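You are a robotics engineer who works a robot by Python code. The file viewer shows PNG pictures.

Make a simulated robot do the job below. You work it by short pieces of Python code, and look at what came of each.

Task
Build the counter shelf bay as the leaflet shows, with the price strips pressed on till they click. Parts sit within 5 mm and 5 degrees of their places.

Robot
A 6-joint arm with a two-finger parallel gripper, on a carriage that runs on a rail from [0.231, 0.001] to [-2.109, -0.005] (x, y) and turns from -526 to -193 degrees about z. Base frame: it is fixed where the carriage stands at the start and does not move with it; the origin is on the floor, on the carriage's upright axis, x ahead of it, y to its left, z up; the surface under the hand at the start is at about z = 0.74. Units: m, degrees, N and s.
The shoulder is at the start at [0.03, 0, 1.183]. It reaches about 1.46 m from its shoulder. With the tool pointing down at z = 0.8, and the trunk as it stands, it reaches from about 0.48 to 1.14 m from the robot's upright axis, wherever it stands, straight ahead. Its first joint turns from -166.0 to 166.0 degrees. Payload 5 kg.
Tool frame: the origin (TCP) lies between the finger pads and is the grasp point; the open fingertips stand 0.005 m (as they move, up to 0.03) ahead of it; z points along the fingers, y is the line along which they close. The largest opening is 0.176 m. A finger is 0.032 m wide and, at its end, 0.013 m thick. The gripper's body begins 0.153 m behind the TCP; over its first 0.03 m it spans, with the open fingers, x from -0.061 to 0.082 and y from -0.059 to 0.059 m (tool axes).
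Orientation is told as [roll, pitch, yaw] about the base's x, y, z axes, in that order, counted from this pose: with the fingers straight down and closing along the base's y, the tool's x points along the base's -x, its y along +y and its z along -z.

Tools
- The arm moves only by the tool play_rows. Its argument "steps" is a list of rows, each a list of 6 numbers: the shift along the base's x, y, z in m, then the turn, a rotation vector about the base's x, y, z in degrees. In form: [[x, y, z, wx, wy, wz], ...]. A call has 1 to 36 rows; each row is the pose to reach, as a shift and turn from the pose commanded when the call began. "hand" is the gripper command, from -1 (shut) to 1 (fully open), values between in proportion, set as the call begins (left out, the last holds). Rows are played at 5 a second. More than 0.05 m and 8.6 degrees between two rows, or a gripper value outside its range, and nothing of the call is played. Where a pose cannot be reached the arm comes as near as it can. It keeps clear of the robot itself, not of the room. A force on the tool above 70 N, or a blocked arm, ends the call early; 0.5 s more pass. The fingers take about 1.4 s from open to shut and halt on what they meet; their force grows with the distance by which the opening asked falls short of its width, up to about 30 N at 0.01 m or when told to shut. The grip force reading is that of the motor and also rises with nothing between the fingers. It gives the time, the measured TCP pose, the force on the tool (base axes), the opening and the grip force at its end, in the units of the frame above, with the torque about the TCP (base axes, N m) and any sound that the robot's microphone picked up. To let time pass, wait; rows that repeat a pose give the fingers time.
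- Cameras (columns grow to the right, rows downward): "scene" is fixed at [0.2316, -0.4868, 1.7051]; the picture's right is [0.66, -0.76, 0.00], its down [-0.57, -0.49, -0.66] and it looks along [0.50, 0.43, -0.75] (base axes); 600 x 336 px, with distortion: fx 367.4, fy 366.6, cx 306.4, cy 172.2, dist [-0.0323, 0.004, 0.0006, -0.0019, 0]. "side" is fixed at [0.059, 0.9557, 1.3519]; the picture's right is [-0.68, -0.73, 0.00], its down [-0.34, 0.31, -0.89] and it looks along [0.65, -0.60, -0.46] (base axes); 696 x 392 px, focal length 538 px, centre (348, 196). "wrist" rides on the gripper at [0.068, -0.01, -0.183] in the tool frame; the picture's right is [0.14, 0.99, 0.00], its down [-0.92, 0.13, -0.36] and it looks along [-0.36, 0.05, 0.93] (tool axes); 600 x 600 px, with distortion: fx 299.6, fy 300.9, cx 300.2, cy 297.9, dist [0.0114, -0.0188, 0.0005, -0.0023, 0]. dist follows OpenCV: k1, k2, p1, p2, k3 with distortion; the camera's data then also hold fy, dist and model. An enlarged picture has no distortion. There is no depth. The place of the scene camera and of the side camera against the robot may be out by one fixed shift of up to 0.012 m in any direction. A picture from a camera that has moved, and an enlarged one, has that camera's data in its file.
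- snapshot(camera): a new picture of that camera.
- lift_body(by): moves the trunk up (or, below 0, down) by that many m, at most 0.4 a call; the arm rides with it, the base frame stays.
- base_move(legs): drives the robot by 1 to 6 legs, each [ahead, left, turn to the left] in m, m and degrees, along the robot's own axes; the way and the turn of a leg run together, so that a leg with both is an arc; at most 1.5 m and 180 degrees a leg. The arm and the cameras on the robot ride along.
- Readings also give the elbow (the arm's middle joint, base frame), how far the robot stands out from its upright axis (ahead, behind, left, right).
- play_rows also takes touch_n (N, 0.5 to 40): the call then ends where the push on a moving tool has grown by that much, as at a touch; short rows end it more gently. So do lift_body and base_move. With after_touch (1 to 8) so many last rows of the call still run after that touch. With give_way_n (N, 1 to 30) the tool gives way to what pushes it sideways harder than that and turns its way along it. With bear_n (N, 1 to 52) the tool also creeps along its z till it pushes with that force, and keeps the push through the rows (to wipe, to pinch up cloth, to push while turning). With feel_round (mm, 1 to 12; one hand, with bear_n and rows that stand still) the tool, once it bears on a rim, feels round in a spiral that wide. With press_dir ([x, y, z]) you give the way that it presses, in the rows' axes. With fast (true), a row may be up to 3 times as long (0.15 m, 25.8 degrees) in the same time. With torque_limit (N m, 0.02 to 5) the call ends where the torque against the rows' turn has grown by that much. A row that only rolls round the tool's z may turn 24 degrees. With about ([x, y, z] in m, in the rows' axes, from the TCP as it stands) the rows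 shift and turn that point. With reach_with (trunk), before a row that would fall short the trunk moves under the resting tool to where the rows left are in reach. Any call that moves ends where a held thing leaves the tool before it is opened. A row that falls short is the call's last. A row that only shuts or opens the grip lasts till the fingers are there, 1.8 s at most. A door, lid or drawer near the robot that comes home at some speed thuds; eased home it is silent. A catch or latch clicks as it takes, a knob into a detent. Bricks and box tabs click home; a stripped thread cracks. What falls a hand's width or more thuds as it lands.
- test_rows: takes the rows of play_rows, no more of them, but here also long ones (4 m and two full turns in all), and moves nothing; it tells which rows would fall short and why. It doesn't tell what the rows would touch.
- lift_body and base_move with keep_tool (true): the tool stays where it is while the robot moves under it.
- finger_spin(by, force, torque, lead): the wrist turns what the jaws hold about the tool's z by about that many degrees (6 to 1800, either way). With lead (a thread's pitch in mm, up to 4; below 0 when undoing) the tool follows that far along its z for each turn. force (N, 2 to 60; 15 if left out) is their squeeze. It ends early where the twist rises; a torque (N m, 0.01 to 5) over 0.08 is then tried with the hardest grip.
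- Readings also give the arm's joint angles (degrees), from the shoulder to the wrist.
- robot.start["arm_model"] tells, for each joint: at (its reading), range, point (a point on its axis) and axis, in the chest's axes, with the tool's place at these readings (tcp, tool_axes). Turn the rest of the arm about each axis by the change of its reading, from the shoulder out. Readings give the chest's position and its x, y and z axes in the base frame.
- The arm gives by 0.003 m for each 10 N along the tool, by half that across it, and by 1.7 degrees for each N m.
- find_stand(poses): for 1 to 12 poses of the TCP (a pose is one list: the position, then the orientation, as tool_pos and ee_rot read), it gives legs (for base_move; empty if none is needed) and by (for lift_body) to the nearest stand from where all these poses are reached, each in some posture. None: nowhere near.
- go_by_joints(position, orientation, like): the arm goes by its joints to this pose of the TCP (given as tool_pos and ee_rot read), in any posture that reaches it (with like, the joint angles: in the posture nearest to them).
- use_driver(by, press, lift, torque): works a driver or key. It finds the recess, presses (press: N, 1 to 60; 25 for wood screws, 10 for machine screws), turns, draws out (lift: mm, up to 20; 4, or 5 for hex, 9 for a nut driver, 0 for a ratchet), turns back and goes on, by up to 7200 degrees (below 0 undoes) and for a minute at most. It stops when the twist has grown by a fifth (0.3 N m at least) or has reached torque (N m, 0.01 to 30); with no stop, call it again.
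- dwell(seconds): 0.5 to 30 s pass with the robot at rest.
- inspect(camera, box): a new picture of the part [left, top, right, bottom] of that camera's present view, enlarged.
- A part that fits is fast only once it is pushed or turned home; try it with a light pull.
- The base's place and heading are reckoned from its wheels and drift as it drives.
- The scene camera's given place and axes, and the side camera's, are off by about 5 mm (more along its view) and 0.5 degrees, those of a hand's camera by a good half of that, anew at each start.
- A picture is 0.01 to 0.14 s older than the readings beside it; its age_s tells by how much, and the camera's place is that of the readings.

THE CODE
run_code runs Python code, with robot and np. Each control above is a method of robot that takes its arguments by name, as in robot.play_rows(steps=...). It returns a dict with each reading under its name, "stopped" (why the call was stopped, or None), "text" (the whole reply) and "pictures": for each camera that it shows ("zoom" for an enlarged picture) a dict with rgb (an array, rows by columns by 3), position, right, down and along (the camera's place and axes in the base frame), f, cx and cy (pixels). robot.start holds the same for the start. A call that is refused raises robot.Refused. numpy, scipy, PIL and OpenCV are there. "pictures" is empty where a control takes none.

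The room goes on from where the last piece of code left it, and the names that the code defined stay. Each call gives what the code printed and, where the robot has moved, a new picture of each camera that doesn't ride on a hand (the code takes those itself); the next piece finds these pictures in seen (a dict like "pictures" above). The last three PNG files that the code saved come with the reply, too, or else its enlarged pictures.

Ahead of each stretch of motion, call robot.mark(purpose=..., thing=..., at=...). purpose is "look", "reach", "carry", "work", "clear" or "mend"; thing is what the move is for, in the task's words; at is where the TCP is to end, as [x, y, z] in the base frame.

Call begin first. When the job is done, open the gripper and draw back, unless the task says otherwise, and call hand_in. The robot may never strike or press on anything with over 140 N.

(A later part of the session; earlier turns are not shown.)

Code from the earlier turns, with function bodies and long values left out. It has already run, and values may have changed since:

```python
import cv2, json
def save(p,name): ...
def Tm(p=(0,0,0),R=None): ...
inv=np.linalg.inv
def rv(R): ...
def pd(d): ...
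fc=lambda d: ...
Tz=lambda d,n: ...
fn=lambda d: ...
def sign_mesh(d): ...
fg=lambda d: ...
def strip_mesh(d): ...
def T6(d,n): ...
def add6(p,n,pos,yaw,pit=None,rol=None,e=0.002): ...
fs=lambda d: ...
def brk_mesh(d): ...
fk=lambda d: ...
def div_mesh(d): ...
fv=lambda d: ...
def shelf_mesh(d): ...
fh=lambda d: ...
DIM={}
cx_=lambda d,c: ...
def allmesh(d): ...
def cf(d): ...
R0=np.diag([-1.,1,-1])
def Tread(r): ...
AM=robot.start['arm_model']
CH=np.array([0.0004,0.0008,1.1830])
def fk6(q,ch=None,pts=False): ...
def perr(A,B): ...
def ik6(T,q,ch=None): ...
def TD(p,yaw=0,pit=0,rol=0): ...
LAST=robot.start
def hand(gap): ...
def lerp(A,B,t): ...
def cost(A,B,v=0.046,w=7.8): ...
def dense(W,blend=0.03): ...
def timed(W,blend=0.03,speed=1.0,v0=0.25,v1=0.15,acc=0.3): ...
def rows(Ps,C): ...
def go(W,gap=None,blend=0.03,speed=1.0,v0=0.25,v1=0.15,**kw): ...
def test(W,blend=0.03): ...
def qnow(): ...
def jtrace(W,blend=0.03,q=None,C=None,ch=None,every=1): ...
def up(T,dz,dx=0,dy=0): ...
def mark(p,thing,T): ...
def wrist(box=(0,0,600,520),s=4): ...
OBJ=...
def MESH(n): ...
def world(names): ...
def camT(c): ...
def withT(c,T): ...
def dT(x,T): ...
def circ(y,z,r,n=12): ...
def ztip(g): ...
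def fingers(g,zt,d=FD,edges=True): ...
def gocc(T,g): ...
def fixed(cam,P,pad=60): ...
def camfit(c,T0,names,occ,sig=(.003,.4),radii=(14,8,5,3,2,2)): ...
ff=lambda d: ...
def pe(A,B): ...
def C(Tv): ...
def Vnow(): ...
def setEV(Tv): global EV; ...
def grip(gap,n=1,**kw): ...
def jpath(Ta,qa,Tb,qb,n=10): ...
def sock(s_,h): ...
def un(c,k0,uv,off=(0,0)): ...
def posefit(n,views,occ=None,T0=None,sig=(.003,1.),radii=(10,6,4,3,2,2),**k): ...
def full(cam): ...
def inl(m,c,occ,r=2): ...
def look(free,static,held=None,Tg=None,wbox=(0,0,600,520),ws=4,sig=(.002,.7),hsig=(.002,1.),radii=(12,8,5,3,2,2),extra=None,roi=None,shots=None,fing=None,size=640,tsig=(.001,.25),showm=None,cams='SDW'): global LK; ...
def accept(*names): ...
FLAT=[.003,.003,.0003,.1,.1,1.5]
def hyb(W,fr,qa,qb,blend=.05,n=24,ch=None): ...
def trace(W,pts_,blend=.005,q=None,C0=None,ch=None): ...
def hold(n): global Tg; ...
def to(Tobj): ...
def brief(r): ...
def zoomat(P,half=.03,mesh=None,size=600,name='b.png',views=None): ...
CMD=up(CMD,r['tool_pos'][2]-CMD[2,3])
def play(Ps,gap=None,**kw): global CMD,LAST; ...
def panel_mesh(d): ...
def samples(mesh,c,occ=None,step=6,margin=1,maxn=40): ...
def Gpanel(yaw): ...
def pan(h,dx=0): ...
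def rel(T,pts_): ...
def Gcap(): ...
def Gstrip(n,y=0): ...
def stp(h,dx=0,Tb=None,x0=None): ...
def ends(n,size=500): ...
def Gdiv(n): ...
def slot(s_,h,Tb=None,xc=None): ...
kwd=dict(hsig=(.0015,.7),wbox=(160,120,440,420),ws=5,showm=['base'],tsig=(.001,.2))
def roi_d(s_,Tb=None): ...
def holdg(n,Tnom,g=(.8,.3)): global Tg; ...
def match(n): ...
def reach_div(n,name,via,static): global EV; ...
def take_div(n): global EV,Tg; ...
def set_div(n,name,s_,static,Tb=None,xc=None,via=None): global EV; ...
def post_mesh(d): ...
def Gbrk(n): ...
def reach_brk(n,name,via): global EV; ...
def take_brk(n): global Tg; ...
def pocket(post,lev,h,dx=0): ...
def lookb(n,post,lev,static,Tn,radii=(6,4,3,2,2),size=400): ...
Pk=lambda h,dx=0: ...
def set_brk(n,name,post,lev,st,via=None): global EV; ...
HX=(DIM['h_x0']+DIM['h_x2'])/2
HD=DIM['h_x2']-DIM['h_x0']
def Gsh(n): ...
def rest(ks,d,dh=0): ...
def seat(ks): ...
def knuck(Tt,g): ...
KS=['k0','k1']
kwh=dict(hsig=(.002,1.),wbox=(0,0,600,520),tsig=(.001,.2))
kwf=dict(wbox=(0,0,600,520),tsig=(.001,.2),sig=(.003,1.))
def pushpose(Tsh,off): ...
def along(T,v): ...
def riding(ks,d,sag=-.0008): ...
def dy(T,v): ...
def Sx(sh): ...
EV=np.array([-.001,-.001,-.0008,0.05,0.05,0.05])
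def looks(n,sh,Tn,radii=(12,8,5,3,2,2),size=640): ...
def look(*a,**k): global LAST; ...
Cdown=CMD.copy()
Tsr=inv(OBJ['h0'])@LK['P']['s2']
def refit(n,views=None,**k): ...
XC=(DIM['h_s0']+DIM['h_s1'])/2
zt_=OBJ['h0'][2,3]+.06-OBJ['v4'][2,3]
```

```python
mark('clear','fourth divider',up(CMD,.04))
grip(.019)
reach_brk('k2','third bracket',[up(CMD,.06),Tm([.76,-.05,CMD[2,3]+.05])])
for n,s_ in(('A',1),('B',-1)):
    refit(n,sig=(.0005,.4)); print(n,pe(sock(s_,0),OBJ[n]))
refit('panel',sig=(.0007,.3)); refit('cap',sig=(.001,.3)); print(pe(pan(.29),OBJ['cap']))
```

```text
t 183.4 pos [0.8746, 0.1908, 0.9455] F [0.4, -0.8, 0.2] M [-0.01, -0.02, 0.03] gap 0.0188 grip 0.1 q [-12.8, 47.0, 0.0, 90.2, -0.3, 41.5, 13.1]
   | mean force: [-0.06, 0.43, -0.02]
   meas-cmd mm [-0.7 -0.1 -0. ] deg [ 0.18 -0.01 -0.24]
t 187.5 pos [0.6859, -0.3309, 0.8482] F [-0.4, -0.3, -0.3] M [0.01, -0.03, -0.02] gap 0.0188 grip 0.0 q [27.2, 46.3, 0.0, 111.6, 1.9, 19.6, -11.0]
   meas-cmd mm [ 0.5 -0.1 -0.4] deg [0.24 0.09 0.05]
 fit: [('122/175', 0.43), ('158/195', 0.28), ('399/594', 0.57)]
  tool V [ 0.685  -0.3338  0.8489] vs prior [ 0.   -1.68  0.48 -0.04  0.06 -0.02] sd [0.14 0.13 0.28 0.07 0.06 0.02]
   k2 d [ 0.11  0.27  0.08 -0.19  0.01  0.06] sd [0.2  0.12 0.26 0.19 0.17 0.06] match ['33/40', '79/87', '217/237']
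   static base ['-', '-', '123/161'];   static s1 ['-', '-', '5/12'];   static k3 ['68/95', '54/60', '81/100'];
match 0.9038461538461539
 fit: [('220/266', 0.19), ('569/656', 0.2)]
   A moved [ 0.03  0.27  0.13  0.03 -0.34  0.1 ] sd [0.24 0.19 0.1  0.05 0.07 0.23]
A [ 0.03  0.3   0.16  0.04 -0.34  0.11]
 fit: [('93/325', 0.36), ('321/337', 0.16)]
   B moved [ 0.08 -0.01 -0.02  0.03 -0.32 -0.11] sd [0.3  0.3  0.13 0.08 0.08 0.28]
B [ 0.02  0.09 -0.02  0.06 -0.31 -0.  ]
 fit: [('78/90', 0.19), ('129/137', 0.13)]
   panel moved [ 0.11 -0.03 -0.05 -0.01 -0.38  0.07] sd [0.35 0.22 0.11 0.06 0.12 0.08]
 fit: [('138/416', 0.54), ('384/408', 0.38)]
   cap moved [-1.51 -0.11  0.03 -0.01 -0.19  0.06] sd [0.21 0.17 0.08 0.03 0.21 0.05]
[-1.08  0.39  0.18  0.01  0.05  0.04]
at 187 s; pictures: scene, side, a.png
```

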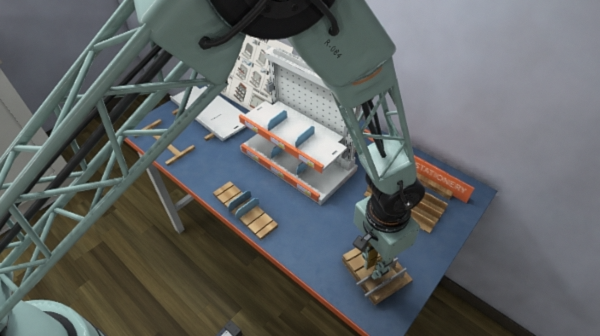

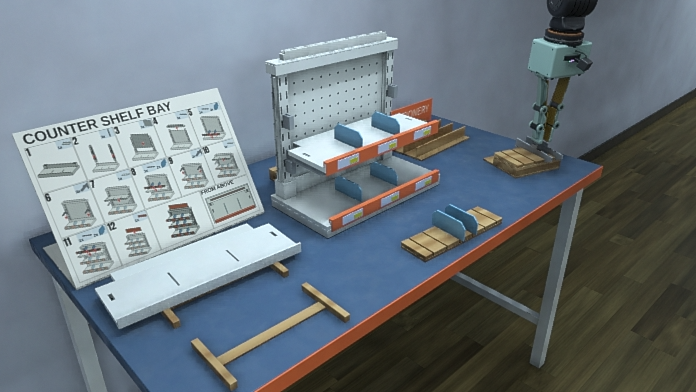

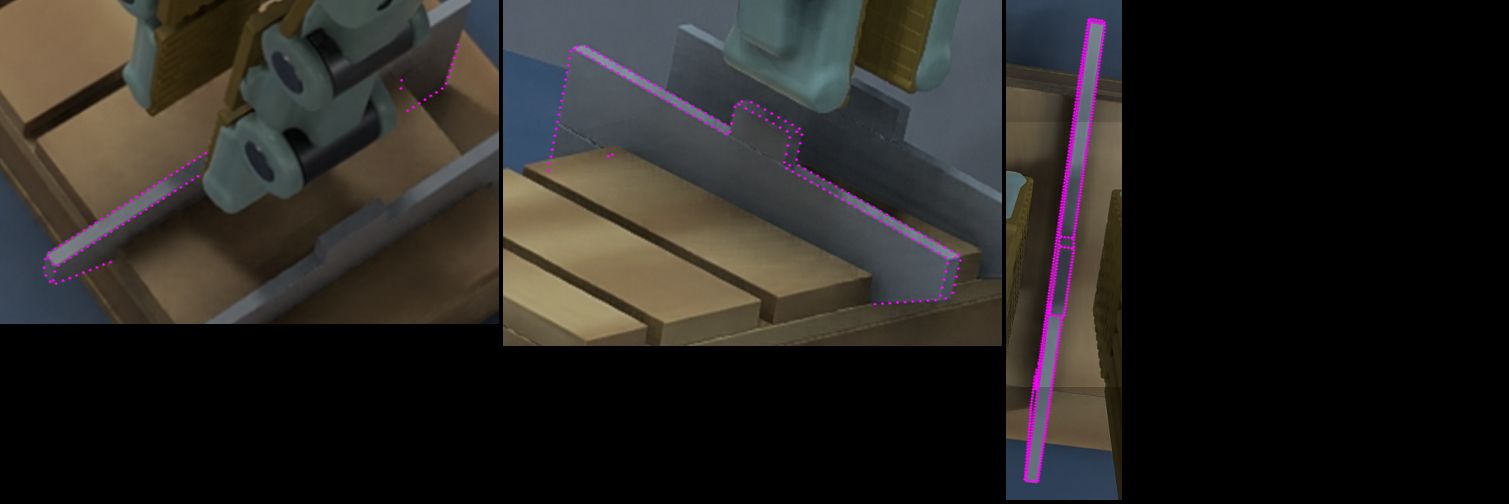

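```python
take_brk('k2')
zv=to(pocket('A',1,.041))[2,3]
Tv_=Tm([.73,-.10,zv],lerp(CMD,to(pocket('A',1,.041)),.5)[:3,:3])
set_brk('k2','third bracket','A',1,['A','panel','h0','s2','cap'],via=[up(CMD,.10),Tv_])
```

```text
EV [-0.39 -3.    0.37  0.04  0.09  0.06]
t 188.6 pos [0.6851, -0.3298, 0.8064] F [0.3, -0.4, 0.1] M [0.0, 0.0, 0.03] gap 0.0188 grip 0.1 q [26.9, 49.5, 0.0, 111.8, 1.5, 15.9, -10.3]
   meas-cmd mm [-0.  -0.7 -1.8] deg [ 0.09 -0.02 -0.16]
t 189.4 pos [0.685, -0.3297, 0.8066] F [0.3, -0.6, 0.2] M [0.02, 0.01, -0.03] gap 0.004 grip 25.8 q [26.9, 49.4, 0.0, 111.8, 1.5, 15.9, -10.3]
   | mean force: [-0.31, 0.35, -0.08]
   meas-cmd mm [-0.1 -0.6 -1.6] deg [ 0.09 -0.02 -0.16]
t 194.5 pos [0.8717, 0.2946, 1.0458] F [-0.2, 0.2, -1.1] M [0.05, 0.03, 0.05] gap 0.004 grip 25.7 q [-19.3, 44.1, 0.0, 81.9, 0.1, 53.9, 19.2]
   meas-cmd mm [-0.8 -0.9 -0.1] deg [ 0.01  0.29 -0.21]
 fit: [('387/481', 0.33), ('722/831', 0.24), ('365/517', 0.29)]
  tool V [0.872  0.2935 1.0458] vs prior [ 0.28 -0.16 -0.05  0.09 -0.01 -0.09] sd [0.18 0.08 0.15 0.04 0.08 0.05]
   k2 d [-0.57 -0.01  1.08 -0.1   0.24 -0.01] sd [0.14 0.1  0.26 0.2  0.13 0.05] match ['67/71', '103/117', '105/152']
   static A ['175/207', '373/421', '101/103'];   static panel ['32/32', '46/46', '6/7'];   static h0 ['49/49', '87/98', '56/81'];   static s2 ['4/4', '19/19', '49/49'];   static cap ['96/118', '111/130', '60/125'];
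err [-0.39 -0.33  0.92 -0.02  0.3  -0.18] hook tip vs mouth [-4.65 -0.35  7.52] match 0.81
EV [-0.5  -2.08 -0.07  0.13  0.11 -0.12]
t 195.3 pos [0.8746, 0.294, 1.0401] F [0.5, 0.3, -0.3] M [0.03, -0.04, 0.02] gap 0.004 grip 25.9 q [-19.3, 44.3, 0.0, 82.2, -0.3, 52.8, 19.4]
   meas-cmd mm [-0.8 -1.8  0.1] deg [ 0.   -0.22 -0.17]
 fit: [('381/477', 0.35), ('708/817', 0.23), ('354/511', 0.34)]
  tool V [0.8749 0.2931 1.0397] vs prior [ 0.23 -0.41 -0.27 -0.03 -0.27 -0.04] sd [0.2  0.08 0.15 0.04 0.09 0.05]
   k2 d [-0.08 -0.1   0.01 -0.05  0.15 -0.17] sd [0.17 0.11 0.29 0.22 0.15 0.06] match ['61/69', '98/117', '107/152']
   static A ['167/205', '368/416', '97/98'];   static panel ['32/32', '43/44', '7/7'];   static h0 ['49/49', '86/96', '58/84'];   static s2 ['4/4', '18/18', '48/48'];   static cap ['107/118', '108/126', '52/122'];
err [ 0.1  -0.76  0.35 -0.12 -0.21 -0.23] hook tip vs mouth [-1.21 -0.87  2.14] match 0.79
EV [-0.41 -2.64 -0.3   0.06 -0.26 -0.18]
t 197.6 pos [0.8764, 0.2955, 1.0081] F [-0.8, 0.3, 0.8] M [0.0, 0.0, -0.01] gap 0.004 grip 25.3 q [-19.3, 46.0, 0.0, 83.0, -0.3, 50.3, 19.6]
   | stopped in row 8: the force on the tool changed by as much as was asked; the commanded pose now lies on the row's line, as far along as the tool got
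   meas-cmd mm [-0.2 -0.8 -0. ] deg [-0.03 -0.38 -0.23]
 fit: [('378/467', 0.34), ('641/741', 0.38), ('366/468', 0.16)]
  tool V [0.8761 0.2942 1.0081] vs prior [-0.1   0.22  0.16  0.05 -0.14 -0.05] sd [0.19 0.07 0.13 0.04 0.11 0.04]
   k2 d [ 0.06 -0.11  0.08  0.02 -0.19 -0.13] sd [0.16 0.09 0.32 0.24 0.18 0.05] match ['47/52', '73/86', '119/152']
   static A ['164/212', '376/426', '160/163'];   static panel ['32/32', '38/38', '-'];   static h0 ['49/49', '87/96', '52/80'];   static s2 ['4/4', '18/18', '44/44'];   static cap ['110/118', '67/77', '4/29'];
err [-0.39  0.32  0.12  0.03 -0.37 -0.2 ] hook tip vs mouth [ -0.05   0.35 -29.28] match 0.82
at 198 s; pictures: scene, side, a.png
```

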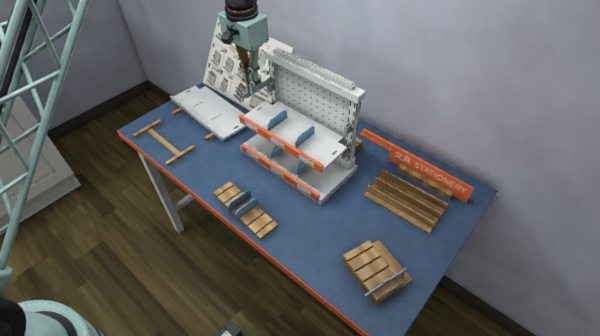

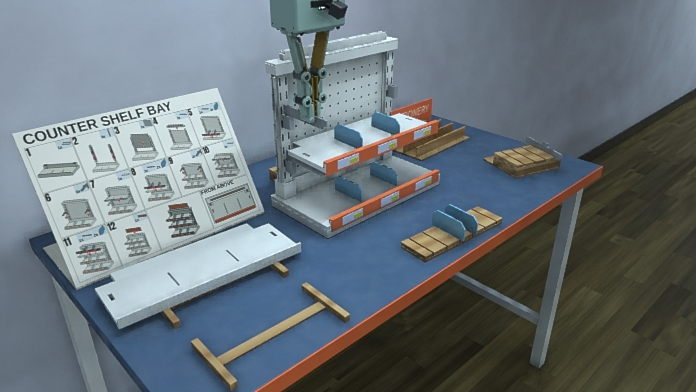

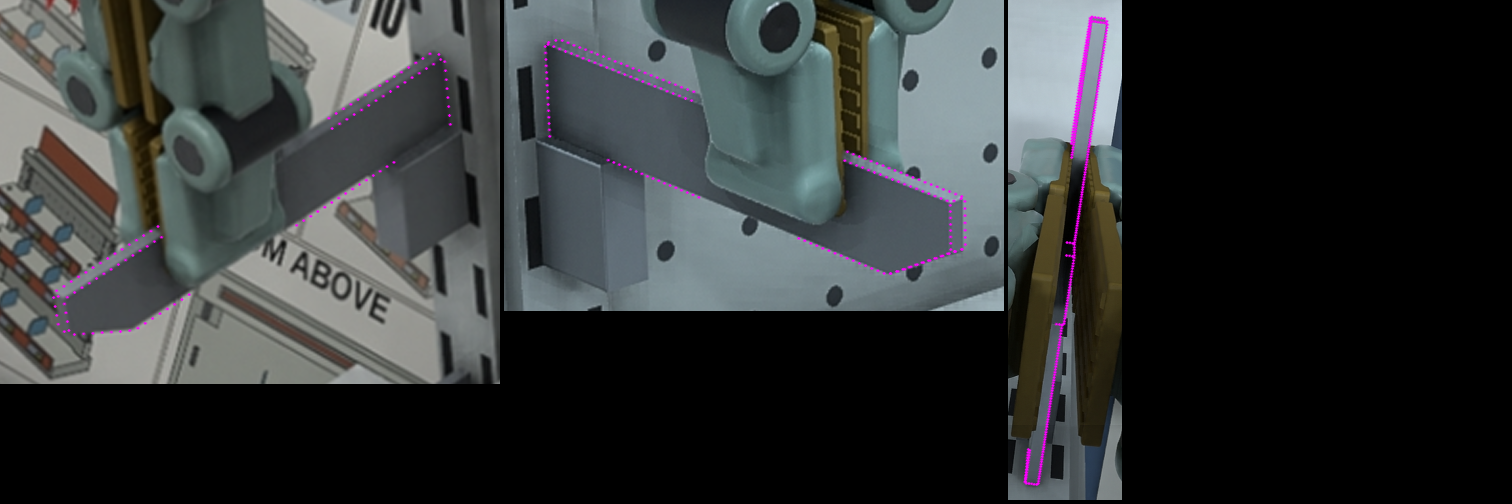

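```python
mark('clear','third bracket',up(CMD,.04))
grip(.019)
reach_brk('k3','fourth bracket',[up(CMD,.055,-.015),Tm([.74,-.05,1.02])])
take_brk('k3')
Tv_=Tm([.74,-.20,zv-.01],lerp(CMD,to(pocket('B',1,.041)),.6)[:3,:3])
set_brk('k3','fourth bracket','B',1,['B','panel','h0','s2','cap','v4'],via=[up(CMD,.10),Tv_])
```

```text
t 198.4 pos [0.8764, 0.2955, 1.0081] F [0.5, -0.8, 1.3] M [-0.06, 0.01, -0.02] gap 0.0187 grip 0.1 q [-19.2, 46.1, 0.0, 82.8, 0.3, 50.6, 19.0]
   | mean force: [-0.35, 0.01, 0.31]
   meas-cmd mm [-0.2 -0.8 -0. ] deg [ 0.37  0.02 -0.23]
t 203.1 pos [0.6741, -0.366, 0.8484] F [0.3, 0.5, 0.5] M [-0.03, 0.01, -0.01] gap 0.0187 grip 0.1 q [29.7, 46.5, 0.0, 110.8, 0.5, 20.0, -11.9]
   meas-cmd mm [-0.2 -1.  -0.1] deg [ 0.07 -0.01 -0.19]
 fit: [('60/76', 0.35), ('91/135', 0.25), ('244/386', 0.43)]
  tool V [ 0.6742 -0.3674  0.8488] vs prior [ 0.5  -0.77  0.27  0.23 -0.08 -0.23] sd [0.19 0.18 0.33 0.09 0.08 0.04]
   k3 d [ 0.14  0.46  0.22  0.49 -0.28  0.05] sd [0.23 0.18 0.28 0.18 0.17 0.06] match ['34/36', '75/87', '203/241']
   static base ['-', '-', '47/62'];   static s1 ['-', '-', '-'];
match 0.8571428571428571
EV [-0.12 -2.36  0.23  0.25 -0.08 -0.21]
t 204.4 pos [0.6733, -0.3642, 0.808] F [-0.8, 0.2, -1.2] M [0.02, 0.03, -0.03] gap 0.0187 grip 0.3 q [29.8, 49.7, 0.0, 110.8, 2.1, 16.7, -14.1]
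   meas-cmd mm [-0.5 -0.4 -0.3] deg [0.21 0.07 0.06]
t 205.2 pos [0.6732, -0.364, 0.808] F [0.1, 0.0, 1.5] M [-0.02, 0.02, -0.01] gap 0.0039 grip 25.9 q [29.8, 49.7, 0.0, 110.8, 2.2, 16.7, -14.2]
   | mean force: [0.06, 0.16, -0.07]
   meas-cmd mm [-0.6 -0.2 -0.3] deg [0.21 0.07 0.06]
t 209.1 pos [0.8728, -0.036, 1.0461] F [-0.3, -0.3, -1.8] M [0.02, 0.01, 0.01] gap 0.0039 grip 25.5 q [2.4, 40.3, 0.0, 90.2, 0.1, 49.1, -2.4]
   meas-cmd mm [-0.1 -1.5  0.3] deg [-0.01 -0.04 -0.09]
 fit: [('554/651', 0.27), ('573/637', 0.29), ('420/554', 0.35)]
  tool V [ 0.873  -0.0367  1.0454] vs prior [ 0.7  -0.06 -0.51  0.06 -0.14 -0.12] sd [0.19 0.08 0.14 0.04 0.08 0.04]
   k3 d [-0.53  0.22  1.03 -0.13  0.15  0.06] sd [0.15 0.14 0.28 0.22 0.15 0.07] match ['62/64', '108/122', '84/127']
   static B ['313/396', '245/256', '86/91'];   static panel ['28/28', '28/28', '7/8'];   static h0 ['80/80', '49/49', '58/59'];   static s2 ['14/14', '18/25', '48/48'];   static cap ['34/39', '92/99', '44/105'];   static v4 ['30/30', '49/58', '113/117'];
err [ 0.33 -0.17  0.88 -0.09 -0.02 -0.1 ] hook tip vs mouth [-3.65 -0.25  7.48] match 0.81
EV [ 0.12 -2.14 -0.4   0.09 -0.12 -0.11]
t 209.8 pos [0.8745, -0.0349, 1.0405] F [-0.5, -0.4, -1.0] M [-0.02, 0.0, -0.02] gap 0.0039 grip 25.9 q [2.4, 40.7, 0.0, 90.1, 0.1, 48.8, -2.3]
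   meas-cmd mm [-0.6 -0.5  0.4] deg [-0.03 -0.05 -0.12]
 fit: [('535/646', 0.28), ('563/632', 0.3), ('429/556', 0.36)]
  tool V [ 0.8755 -0.0364  1.0397] vs prior [ 0.51 -0.08 -0.27  0.03  0.01 -0.04] sd [0.18 0.08 0.13 0.04 0.08 0.04]
   k3 d [ 0.03 -0.04  0.12 -0.09 -0.1  -0.09] sd [0.16 0.14 0.27 0.24 0.14 0.07] match ['54/62', '106/121', '87/127']
   static B ['311/394', '241/252', '86/91'];   static panel ['28/28', '28/28', '9/10'];   static h0 ['79/79', '49/49', '60/60'];   static s2 ['14/14', '19/25', '47/47'];   static cap ['33/39', '90/99', '38/100'];   static v4 ['30/30', '49/58', '116/121'];
err [ 0.25  0.07  0.05 -0.1  -0.07 -0.13] hook tip vs mouth [-1.19 -0.02  1.84] match 0.8
EV [ 0.34 -1.97 -0.43  0.08 -0.09 -0.15]
t 212.2 pos [0.8761, -0.0353, 1.0077] F [0.6, 0.1, 0.6] M [0.03, -0.01, 0.01] gap 0.0039 grip 25.1 q [2.4, 42.5, 0.0, 91.0, 0.1, 46.0, -2.4]
   | stopped in row 8: the force on the tool changed by as much as was asked; the commanded pose now lies on the row's line, as far along as the tool got
   meas-cmd mm [-0.1 -0.8 -0. ] deg [-0.06 -0.17 -0.16]
 fit: [('503/604', 0.26), ('545/607', 0.33), ('465/524', 0.26)]
  tool V [ 0.8765 -0.0365  1.0078] vs prior [ 0.11 -0.11  0.39  0.02 -0.05  0.  ] sd [0.17 0.06 0.12 0.04 0.09 0.04]
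   k3 d [-0.03 -0.17  0.78  0.01 -0.44 -0.16] sd [0.16 0.1  0.3  0.26 0.17 0.06] match ['36/42', '86/93', '91/129']
   static B ['302/388', '247/255', '153/154'];   static panel ['22/22', '28/28', '1/2'];   static h0 ['76/76', '49/49', '52/53'];   static s2 ['17/17', '12/25', '44/44'];   static cap ['28/29', '91/99', '4/9'];   static v4 ['30/30', '49/58', '127/133'];
err [-0.48 -0.17  0.22 -0.01 -0.51 -0.16] hook tip vs mouth [ -0.03  -0.19 -29.18] match 0.81
at 212 s; pictures: scene, side, a.png
```

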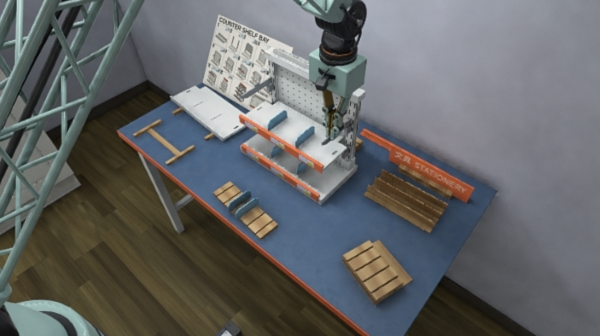

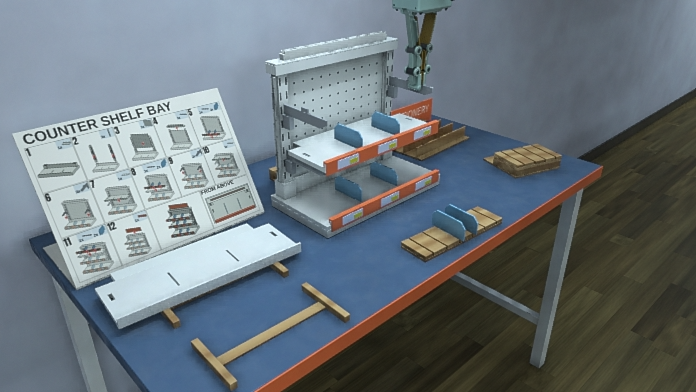

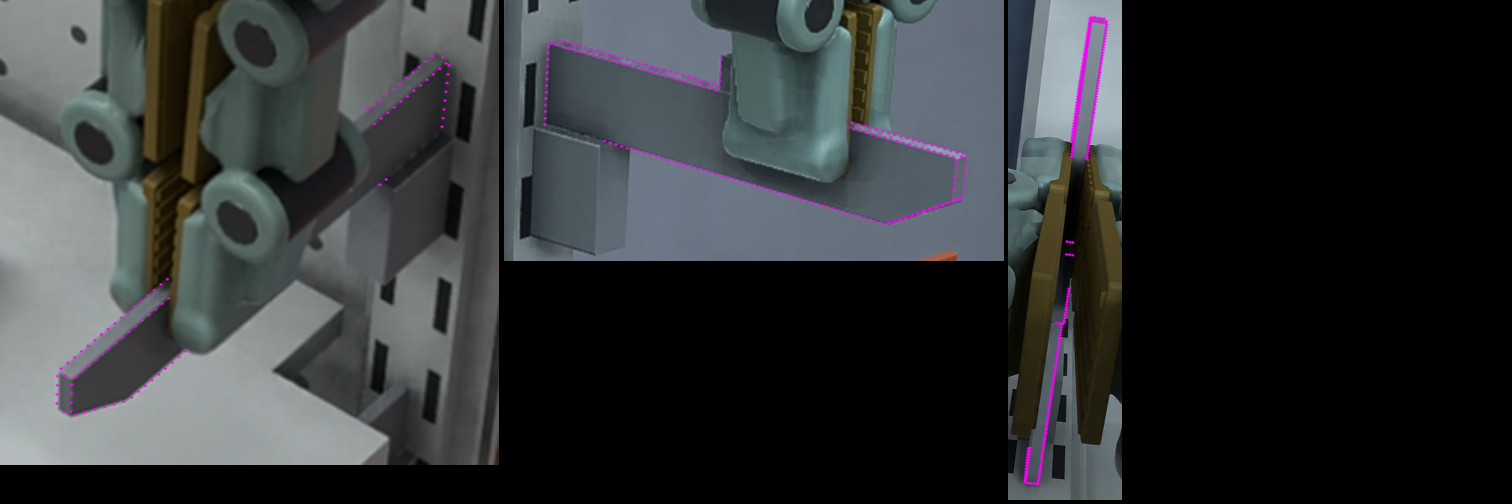

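```python
import inspect as _i
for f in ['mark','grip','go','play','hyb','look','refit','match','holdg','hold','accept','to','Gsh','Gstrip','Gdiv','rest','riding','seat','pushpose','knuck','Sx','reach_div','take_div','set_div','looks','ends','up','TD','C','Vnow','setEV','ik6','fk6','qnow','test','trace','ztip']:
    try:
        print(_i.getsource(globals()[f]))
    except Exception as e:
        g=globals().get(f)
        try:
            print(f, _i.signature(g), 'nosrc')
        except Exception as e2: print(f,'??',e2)
print(pe(CMD)); print({k:pe(v) for k,v in OBJ.items()})
```

```text
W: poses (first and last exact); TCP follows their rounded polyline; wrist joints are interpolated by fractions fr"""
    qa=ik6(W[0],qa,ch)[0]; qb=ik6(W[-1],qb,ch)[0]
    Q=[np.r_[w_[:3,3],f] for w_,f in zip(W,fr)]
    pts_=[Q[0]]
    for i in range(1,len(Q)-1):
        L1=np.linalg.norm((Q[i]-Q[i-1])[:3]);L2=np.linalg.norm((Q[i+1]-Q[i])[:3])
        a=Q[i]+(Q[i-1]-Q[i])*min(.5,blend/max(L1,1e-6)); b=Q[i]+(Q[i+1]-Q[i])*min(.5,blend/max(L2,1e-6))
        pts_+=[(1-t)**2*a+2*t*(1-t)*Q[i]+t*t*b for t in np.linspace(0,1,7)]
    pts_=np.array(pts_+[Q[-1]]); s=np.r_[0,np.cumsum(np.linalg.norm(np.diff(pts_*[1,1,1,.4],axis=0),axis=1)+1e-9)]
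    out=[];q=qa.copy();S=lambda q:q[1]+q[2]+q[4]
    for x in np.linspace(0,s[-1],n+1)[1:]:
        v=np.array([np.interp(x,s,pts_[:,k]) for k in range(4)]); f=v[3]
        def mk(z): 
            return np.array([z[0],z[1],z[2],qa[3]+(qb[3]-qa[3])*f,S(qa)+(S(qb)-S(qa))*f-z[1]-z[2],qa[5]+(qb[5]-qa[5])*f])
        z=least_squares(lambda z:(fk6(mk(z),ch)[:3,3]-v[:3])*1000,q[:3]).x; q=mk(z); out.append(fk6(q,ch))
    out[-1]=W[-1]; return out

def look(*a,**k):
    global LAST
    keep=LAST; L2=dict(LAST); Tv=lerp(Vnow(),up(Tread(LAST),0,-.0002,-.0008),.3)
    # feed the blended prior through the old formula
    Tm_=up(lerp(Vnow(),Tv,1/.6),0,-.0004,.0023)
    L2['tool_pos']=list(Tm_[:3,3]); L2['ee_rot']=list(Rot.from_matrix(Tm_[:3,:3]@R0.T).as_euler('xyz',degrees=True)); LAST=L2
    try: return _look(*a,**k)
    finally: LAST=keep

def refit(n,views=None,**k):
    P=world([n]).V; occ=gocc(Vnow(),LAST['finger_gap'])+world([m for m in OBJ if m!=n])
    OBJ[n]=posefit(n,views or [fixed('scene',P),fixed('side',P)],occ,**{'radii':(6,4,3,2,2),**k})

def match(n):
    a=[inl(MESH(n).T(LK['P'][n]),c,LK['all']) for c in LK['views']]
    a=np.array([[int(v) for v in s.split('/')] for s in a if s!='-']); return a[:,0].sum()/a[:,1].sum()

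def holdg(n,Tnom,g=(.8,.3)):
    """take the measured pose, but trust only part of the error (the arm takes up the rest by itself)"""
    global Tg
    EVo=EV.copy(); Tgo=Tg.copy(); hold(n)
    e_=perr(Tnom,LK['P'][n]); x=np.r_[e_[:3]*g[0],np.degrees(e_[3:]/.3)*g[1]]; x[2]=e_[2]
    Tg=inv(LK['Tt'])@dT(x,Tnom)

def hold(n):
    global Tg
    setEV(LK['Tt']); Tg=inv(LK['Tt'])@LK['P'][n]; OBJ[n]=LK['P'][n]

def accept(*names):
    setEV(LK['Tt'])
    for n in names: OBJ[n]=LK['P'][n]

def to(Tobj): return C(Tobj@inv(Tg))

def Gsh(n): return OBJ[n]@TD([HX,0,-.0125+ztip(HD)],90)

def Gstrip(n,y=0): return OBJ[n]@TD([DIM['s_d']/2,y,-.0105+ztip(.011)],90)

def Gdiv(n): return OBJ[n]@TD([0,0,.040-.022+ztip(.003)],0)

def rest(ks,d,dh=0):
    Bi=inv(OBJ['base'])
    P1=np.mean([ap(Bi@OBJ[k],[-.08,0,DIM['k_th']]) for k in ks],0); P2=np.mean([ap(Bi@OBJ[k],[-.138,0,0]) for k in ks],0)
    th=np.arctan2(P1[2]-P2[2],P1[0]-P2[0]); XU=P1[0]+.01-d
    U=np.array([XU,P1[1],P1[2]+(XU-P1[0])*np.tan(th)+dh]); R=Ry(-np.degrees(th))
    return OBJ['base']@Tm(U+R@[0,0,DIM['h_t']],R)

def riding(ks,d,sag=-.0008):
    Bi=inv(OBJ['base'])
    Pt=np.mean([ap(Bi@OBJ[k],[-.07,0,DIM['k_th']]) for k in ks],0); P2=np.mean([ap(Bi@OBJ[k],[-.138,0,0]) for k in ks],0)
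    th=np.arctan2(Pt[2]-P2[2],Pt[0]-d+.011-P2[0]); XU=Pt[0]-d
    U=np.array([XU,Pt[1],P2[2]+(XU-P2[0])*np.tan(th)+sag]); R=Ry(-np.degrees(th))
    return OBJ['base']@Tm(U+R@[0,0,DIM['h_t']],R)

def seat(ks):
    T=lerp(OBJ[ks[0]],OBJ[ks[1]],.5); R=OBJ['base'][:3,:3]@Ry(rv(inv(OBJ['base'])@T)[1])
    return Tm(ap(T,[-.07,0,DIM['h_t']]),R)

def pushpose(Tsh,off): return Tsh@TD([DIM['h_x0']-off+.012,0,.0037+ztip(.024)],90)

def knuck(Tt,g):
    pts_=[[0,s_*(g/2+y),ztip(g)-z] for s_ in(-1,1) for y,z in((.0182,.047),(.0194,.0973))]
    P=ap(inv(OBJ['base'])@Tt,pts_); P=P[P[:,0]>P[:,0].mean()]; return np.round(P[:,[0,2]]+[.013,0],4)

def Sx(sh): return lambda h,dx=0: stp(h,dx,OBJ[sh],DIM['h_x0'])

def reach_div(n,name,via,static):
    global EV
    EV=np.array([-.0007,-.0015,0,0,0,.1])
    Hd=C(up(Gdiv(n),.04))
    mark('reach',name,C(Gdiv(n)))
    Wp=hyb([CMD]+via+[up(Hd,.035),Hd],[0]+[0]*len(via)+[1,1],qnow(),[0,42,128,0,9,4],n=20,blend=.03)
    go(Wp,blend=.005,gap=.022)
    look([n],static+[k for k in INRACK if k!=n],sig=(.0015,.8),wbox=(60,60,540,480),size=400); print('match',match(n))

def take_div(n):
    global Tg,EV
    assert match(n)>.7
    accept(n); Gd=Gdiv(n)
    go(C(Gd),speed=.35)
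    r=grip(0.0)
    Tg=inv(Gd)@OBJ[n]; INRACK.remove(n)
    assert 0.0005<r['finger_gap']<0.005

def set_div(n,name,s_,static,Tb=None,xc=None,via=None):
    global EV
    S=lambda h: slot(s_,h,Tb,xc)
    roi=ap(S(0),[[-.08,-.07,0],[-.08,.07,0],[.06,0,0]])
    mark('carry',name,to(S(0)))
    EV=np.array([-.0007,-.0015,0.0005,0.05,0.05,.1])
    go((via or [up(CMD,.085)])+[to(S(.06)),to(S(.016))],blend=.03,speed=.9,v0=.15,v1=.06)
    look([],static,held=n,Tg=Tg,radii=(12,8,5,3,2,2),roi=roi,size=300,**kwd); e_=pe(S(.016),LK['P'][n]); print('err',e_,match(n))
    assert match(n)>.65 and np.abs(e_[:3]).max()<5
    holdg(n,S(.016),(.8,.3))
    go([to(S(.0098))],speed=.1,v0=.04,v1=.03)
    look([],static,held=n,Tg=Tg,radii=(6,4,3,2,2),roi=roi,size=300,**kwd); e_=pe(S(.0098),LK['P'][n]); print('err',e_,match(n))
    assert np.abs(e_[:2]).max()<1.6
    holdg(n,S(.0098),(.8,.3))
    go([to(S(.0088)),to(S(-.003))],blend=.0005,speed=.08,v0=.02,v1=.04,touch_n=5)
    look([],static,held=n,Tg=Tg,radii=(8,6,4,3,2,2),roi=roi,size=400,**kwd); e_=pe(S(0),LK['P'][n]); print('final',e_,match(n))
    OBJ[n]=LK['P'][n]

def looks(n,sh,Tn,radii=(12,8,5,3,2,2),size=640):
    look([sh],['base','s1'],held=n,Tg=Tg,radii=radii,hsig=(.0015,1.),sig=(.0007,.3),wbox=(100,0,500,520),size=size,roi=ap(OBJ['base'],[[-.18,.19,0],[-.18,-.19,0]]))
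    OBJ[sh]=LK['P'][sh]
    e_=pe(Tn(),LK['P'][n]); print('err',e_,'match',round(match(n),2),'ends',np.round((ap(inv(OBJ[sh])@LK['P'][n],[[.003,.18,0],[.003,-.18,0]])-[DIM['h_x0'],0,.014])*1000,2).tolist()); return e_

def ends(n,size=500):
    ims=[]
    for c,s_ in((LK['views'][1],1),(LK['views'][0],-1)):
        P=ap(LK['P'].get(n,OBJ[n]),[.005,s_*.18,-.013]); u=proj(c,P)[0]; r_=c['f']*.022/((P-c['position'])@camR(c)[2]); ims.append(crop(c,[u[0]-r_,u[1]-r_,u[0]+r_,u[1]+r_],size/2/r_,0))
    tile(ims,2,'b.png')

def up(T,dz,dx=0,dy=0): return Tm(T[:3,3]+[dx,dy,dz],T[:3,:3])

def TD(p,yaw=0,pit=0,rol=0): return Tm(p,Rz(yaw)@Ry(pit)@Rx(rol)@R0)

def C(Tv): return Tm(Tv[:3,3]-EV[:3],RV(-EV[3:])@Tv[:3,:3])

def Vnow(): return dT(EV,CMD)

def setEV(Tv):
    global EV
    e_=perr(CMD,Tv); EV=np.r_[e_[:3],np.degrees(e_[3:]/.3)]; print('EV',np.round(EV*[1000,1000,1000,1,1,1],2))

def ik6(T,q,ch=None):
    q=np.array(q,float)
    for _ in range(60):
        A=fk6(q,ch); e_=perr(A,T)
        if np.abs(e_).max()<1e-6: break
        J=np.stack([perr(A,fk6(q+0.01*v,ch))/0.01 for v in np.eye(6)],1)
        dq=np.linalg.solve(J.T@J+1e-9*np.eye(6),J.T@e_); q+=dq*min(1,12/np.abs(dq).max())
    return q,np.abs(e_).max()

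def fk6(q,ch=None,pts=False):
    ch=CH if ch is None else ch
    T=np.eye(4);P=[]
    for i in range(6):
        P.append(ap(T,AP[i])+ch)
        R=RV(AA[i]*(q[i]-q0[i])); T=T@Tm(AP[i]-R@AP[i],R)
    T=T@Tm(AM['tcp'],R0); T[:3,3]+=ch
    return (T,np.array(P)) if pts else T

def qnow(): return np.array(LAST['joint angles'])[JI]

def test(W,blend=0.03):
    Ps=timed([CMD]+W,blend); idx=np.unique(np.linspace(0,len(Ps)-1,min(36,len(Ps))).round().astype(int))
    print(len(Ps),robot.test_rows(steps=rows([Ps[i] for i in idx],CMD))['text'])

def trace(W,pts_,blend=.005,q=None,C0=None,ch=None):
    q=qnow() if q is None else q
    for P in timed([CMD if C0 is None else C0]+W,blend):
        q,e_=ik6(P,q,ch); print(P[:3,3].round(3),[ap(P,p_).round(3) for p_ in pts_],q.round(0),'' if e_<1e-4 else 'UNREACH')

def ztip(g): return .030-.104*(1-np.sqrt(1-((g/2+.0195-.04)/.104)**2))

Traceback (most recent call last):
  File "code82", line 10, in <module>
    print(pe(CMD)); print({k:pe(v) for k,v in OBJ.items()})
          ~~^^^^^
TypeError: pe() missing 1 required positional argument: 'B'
at 212 s; pictures: none, as the robot has not moved
```

```python
I4=np.eye(4)
def p6(T): return np.r_[np.round(T[:3,3],4),np.round(rv(T),2)].tolist()
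print('CMD',p6(CMD@inv(Tm([0,0,0],R0))), 'q',qnow(), 'EV',EV,'CH',CH)
for k,v in OBJ.items(): print(k,p6(v),' in bay',p6(inv(OBJ['base'])@v))
print(DIM); print(HX,HD,XC,KS,FLAT,kwh,kwd,kwf); print(p6(Tsr)); print(LAST['text'])
print([ (j.get('range')) for j in AM['joints']] if 'joints' in AM else AM.keys())
```

```text
CMD [0.8762, -0.0345, 1.0077, 0.06, -0.33, 0.06] q [ 2.4 42.5 91.   0.1 46.  -2.4] EV [ 0.0003 -0.002  -0.0004  0.0811 -0.0872 -0.1538] CH [0.0004 0.0008 1.183 ]
base [0.9775, 0.1287, 0.7707, 0.0, 0.0, 0.05]  in bay [0.0, 0.0, 0.0, 0.0, 0.0, -0.0]
A [0.9774, 0.294, 0.7709, 0.04, -0.34, 0.16]  in bay [0.0, 0.1653, 0.0002, 0.04, -0.34, 0.11]
B [0.9777, -0.0362, 0.7707, 0.06, -0.31, 0.04]  in bay [0.0, -0.1649, -0.0, 0.06, -0.31, -0.0]
cap [0.9764, 0.1291, 1.0609, 0.01, 0.05, 0.09]  in bay [-0.0011, 0.0004, 0.2902, 0.01, 0.05, 0.04]
panel [0.9775, 0.1287, 0.8111, 0.01, -0.35, -0.13]  in bay [0.0, -0.0, 0.0404, 0.01, -0.35, -0.18]
sign [1.1219, -0.2687, 0.7459, 0.0, -0.8, 0.17]  in bay [0.144, -0.3975, -0.0248, 0.0, -0.8, 0.12]
s1 [0.7988, 0.1284, 0.7848, 0.02, -0.61, 0.03]  in bay [-0.1787, -0.0002, 0.0141, 0.02, -0.61, -0.02]
s2 [0.8116, 0.1292, 0.9123, -0.0, -1.89, 0.09]  in bay [-0.166, 0.0006, 0.1416, -0.0, -1.89, 0.04]
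h0 [0.8945, 0.1295, 0.8999, 0.0, -1.04, 0.13]  in bay [-0.083, 0.0008, 0.1291, 0.0, -1.04, 0.08]
h1 [0.8781, 0.5766, 0.7649, 0.0, 0.0, -4.02]  in bay [-0.099, 0.448, -0.0058, 0.0, 0.0, -4.06]
k0 [0.9645, 0.2941, 0.891, -0.55, -0.71, 0.05]  in bay [-0.0129, 0.1654, 0.1203, -0.55, -0.71, 0.01]
k1 [0.9648, -0.0363, 0.8908, 0.1, -0.76, 0.0]  in bay [-0.0129, -0.165, 0.1201, 0.1, -0.76, -0.05]
k2 [0.9637, 0.2942, 0.9957, 0.07, -0.71, -0.04]  in bay [-0.0137, 0.1654, 0.225, 0.07, -0.71, -0.09]
k3 [0.964, -0.0366, 0.9956, 0.04, -0.82, -0.12]  in bay [-0.0137, -0.1653, 0.2249, 0.04, -0.82, -0.16]
v0 [0.8772, 0.1883, 0.771, -0.02, -0.27, 0.28]  in bay [-0.1002, 0.0597, 0.0003, -0.02, -0.27, 0.23]
v1 [0.8763, 0.1892, 0.8991, 0.19, -0.9, -0.03]  in bay [-0.1012, 0.0605, 0.1284, 0.19, -0.9, -0.08]
v2 [0.6302, 0.1321, 0.7558, -0.28, 0.01, -4.71]  in bay [-0.3473, 0.0037, -0.0149, -0.28, 0.01, -4.75]
v3 [0.6269, 0.0926, 0.7557, 0.21, -0.01, -4.64]  in bay [-0.3506, -0.0359, -0.015, 0.21, -0.01, -4.69]
v4 [0.8765, 0.0694, 0.8992, 0.2, -0.84, 0.05]  in bay [-0.1011, -0.0593, 0.1284, 0.2, -0.84, 0.0]
v5 [0.8772, 0.0688, 0.771, 0.11, -0.27, 0.11]  in bay [-0.1004, -0.0598, 0.0003, 0.11, -0.27, 0.06]
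{'b_x0': np.float64(-0.17492268154041385), 'b_x1': np.float64(0.02481208148624061), 'b_w': 0.19, 'b_h': np.float64(0.02803789068859603), 'b_sy': 0.165, 'b_so': np.float64(0.01719561910446436), 'b_si': np.float64(0.012155062878909405), 'b_sh': 0.04, 'b_sl0': np.float64(-0.12579212113186133), 'b_sl1': np.float64(-0.07600001255447719), 'b_sly': 0.06, 'b_slw': np.float64(0.001703508128770348), 'b_wt': np.float64(0.007014212869981094), 'b_lt': 0.004, 'b_lw': 0.18, 'b_lh': 0.01, 'p_h': 0.012, 'p_f': np.float64(0.011352261715968738), 'p_L': 0.31, 'p_zs': np.float64(0.04201424463266913), 'p_c0': np.float64(0.0026375060933193583), 'p_c1': np.float64(0.005486770088486381), 'p_fw': 0.018, 'p_fz0': np.float64(0.04391185756748637), 'p_fz1': np.float64(0.2843854136129282), 'p_k1': np.float64(0.09796320270964154), 'p_k2': np.float64(0.20297379994907802), 'p_kh': np.float64(0.029972526722987634), 'p_kd': np.float64(0.035780565309292744), 'p_kw': np.float64(0.00602046882742623), 'p_d0': np.float64(0.04989894975912887), 'p_dp': np.float64(0.030735808983210943), 'p_dy': np.float64(0.00801572066978249), 'p_dw': np.float64(0.00201391682870188), 'p_dl': np.float64(0.0170107601928852), 'c_a': np.float64(0.017959264522450287), 'c_l': 0.185, 'c_h': 0.024, 'c_r': np.float64(0.006803279391226298), 'c_rh': np.float64(0.04300195094038274), 'c_g': np.float64(0.002232835733129518), 'c_gh': np.float64(0.037271659035952184), 'c_rl': np.float64(0.15191504800113836), 'c_et': np.float64(0.0038011538631788334), 'c_eh': np.float64(0.03684291343420755), 'n_t': np.float64(0.0019649959349130144), 'n_w': np.float64(0.1514852041073171), 'n_h': np.float64(0.24459858827366918), 'g_t': np.float64(0.0020389808156843557), 'g_w': 0.15, 'g_h': 0.075, 's_d': 0.011, 's_hb': 0.012, 's_tb': 0.003, 's_tt': np.float64(0.004036631362592829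), 's_tf': 0.003, 's_h': 0.03, 's_l': 0.18, 's_p': 0.12, 's_a': 0.03, 's_z0': np.float64(0.004532358172279039), 's_z1': np.float64(0.025101372489237186), 'k_L': 0.138, 'k_h': np.float64(0.02180029698235502), 'k_t0': 0.06, 'k_t1': 0.08, 'k_th': np.float64(0.009247322026204003), 'k_fh': np.float64(0.011107090902085075), 'k_ch': np.float64(0.02062373518162574), 'k_w0': np.float64(0.020489498021500067), 'k_w1': np.float64(0.016383925357174874), 'k_H': np.float64(0.05120800804859247), 'k_t': 0.002, 'v_a': 0.045, 'v_c': 0.012, 'v_h': 0.04, 'v_b0': 0.0248, 'v_b1': 0.02, 'v_th': 0.008, 'v_t': np.float64(0.0014861122814535394), 'h_x0': np.float64(-0.0790184573788195), 'h_x1': np.float64(0.04316840525457859), 'h_x2': np.float64(0.0728484593457316), 'h_w': 0.18, 'h_w2': 0.144, 'h_t': 0.01, 'h_lt': np.float64(0.004002641999121939), 'h_lh': np.float64(0.01000430718790237), 'h_a': np.float64(0.01089641806481236), 'h_y': 0.165, 'h_b': np.float64(0.0034809149802629653), 'h_s0': np.float64(-0.043338523659198144), 'h_s1': np.float64(0.00722321640186803), 'h_sy': 0.06, 'h_sw': np.float64(0.0018434510281911162), 'n_py': np.float64(0.025535771020019332), 'n_pz': np.float64(0.024517727117498875), 'n_z0': np.float64(0.22025870219022206), 'n_r': np.float64(0.002810502562578695), 'p_o0': np.float64(0.01206373651072867), 'p_o1': np.float64(0.03230120166505742), 'p_ow': np.float64(0.0020401708864173328)}
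-0.0030849990165439517 0.1518669167245511 -0.018057653628665057 ['k0', 'k1'] [0.003, 0.003, 0.0003, 0.1, 0.1, 1.5] {'hsig': (0.002, 1.0), 'wbox': (0, 0, 600, 520), 'tsig': (0.001, 0.2)} {'hsig': (0.0015, 0.7), 'wbox': (160, 120, 440, 420), 'ws': 5, 'showm': ['base'], 'tsig': (0.001, 0.2)} {'wbox': (0, 0, 600, 520), 'tsig': (0.001, 0.2), 'sig': (0.003, 1.0)}
[-0.0827, -0.0001, 0.014, -0.01, -0.85, -0.04]
time: 212.2
tool_pos: [0.8761, -0.0353, 1.0077]
ee_rot: [0.0, -0.5, -0.1]
wrist_force: [0.6, 0.1, 0.6]
wrist_torque: [0.03, -0.01, 0.01]
finger_gap: 0.0039
finger_force: 25.1
joint angles: [2.4, 42.5, 0.0, 91.0, 0.1, 46.0, -2.4]
elbow: [0.5005, -0.0196, 1.6331]
joints allow a turn about the tool's z of: [170.0, -170.0]
trunk travel left (down, up): [-0.15, 0.2]
robot x, y, heading: [0.0003, -0.0016, 0.2]
stands out: [0.936, 2.339, 0.342, 0.247]
chest position: [0.0004, 0.0008, 1.1813]
chest axes: [[1.0, 0.0, 0.0], [0.0, 1.0, 0.0], [0.0, 0.0, 1.0]]
stopped in row 8: the force on the tool changed by as much as was asked; the commanded pose now lies on the row's line, as far along as the tool got
dict_keys(['at', 'range', 'point', 'axis', 'slides', 'tcp', 'tool_axes'])
at 212 s; pictures: none, as the robot has not moved
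```

```python
a=robot.snapshot(camera='scene')['pictures']['scene']['rgb']; b=robot.snapshot(camera='side')['pictures']['side']['rgb']
save(cv2.resize(a,None,fx=2,fy=2,interpolation=cv2.INTER_CUBIC),'a.png'); save(cv2.resize(b,None,fx=2,fy=2,interpolation=cv2.INTER_CUBIC),'b.png')
```

```text
at 212 s; pictures: a.png, b.png
```

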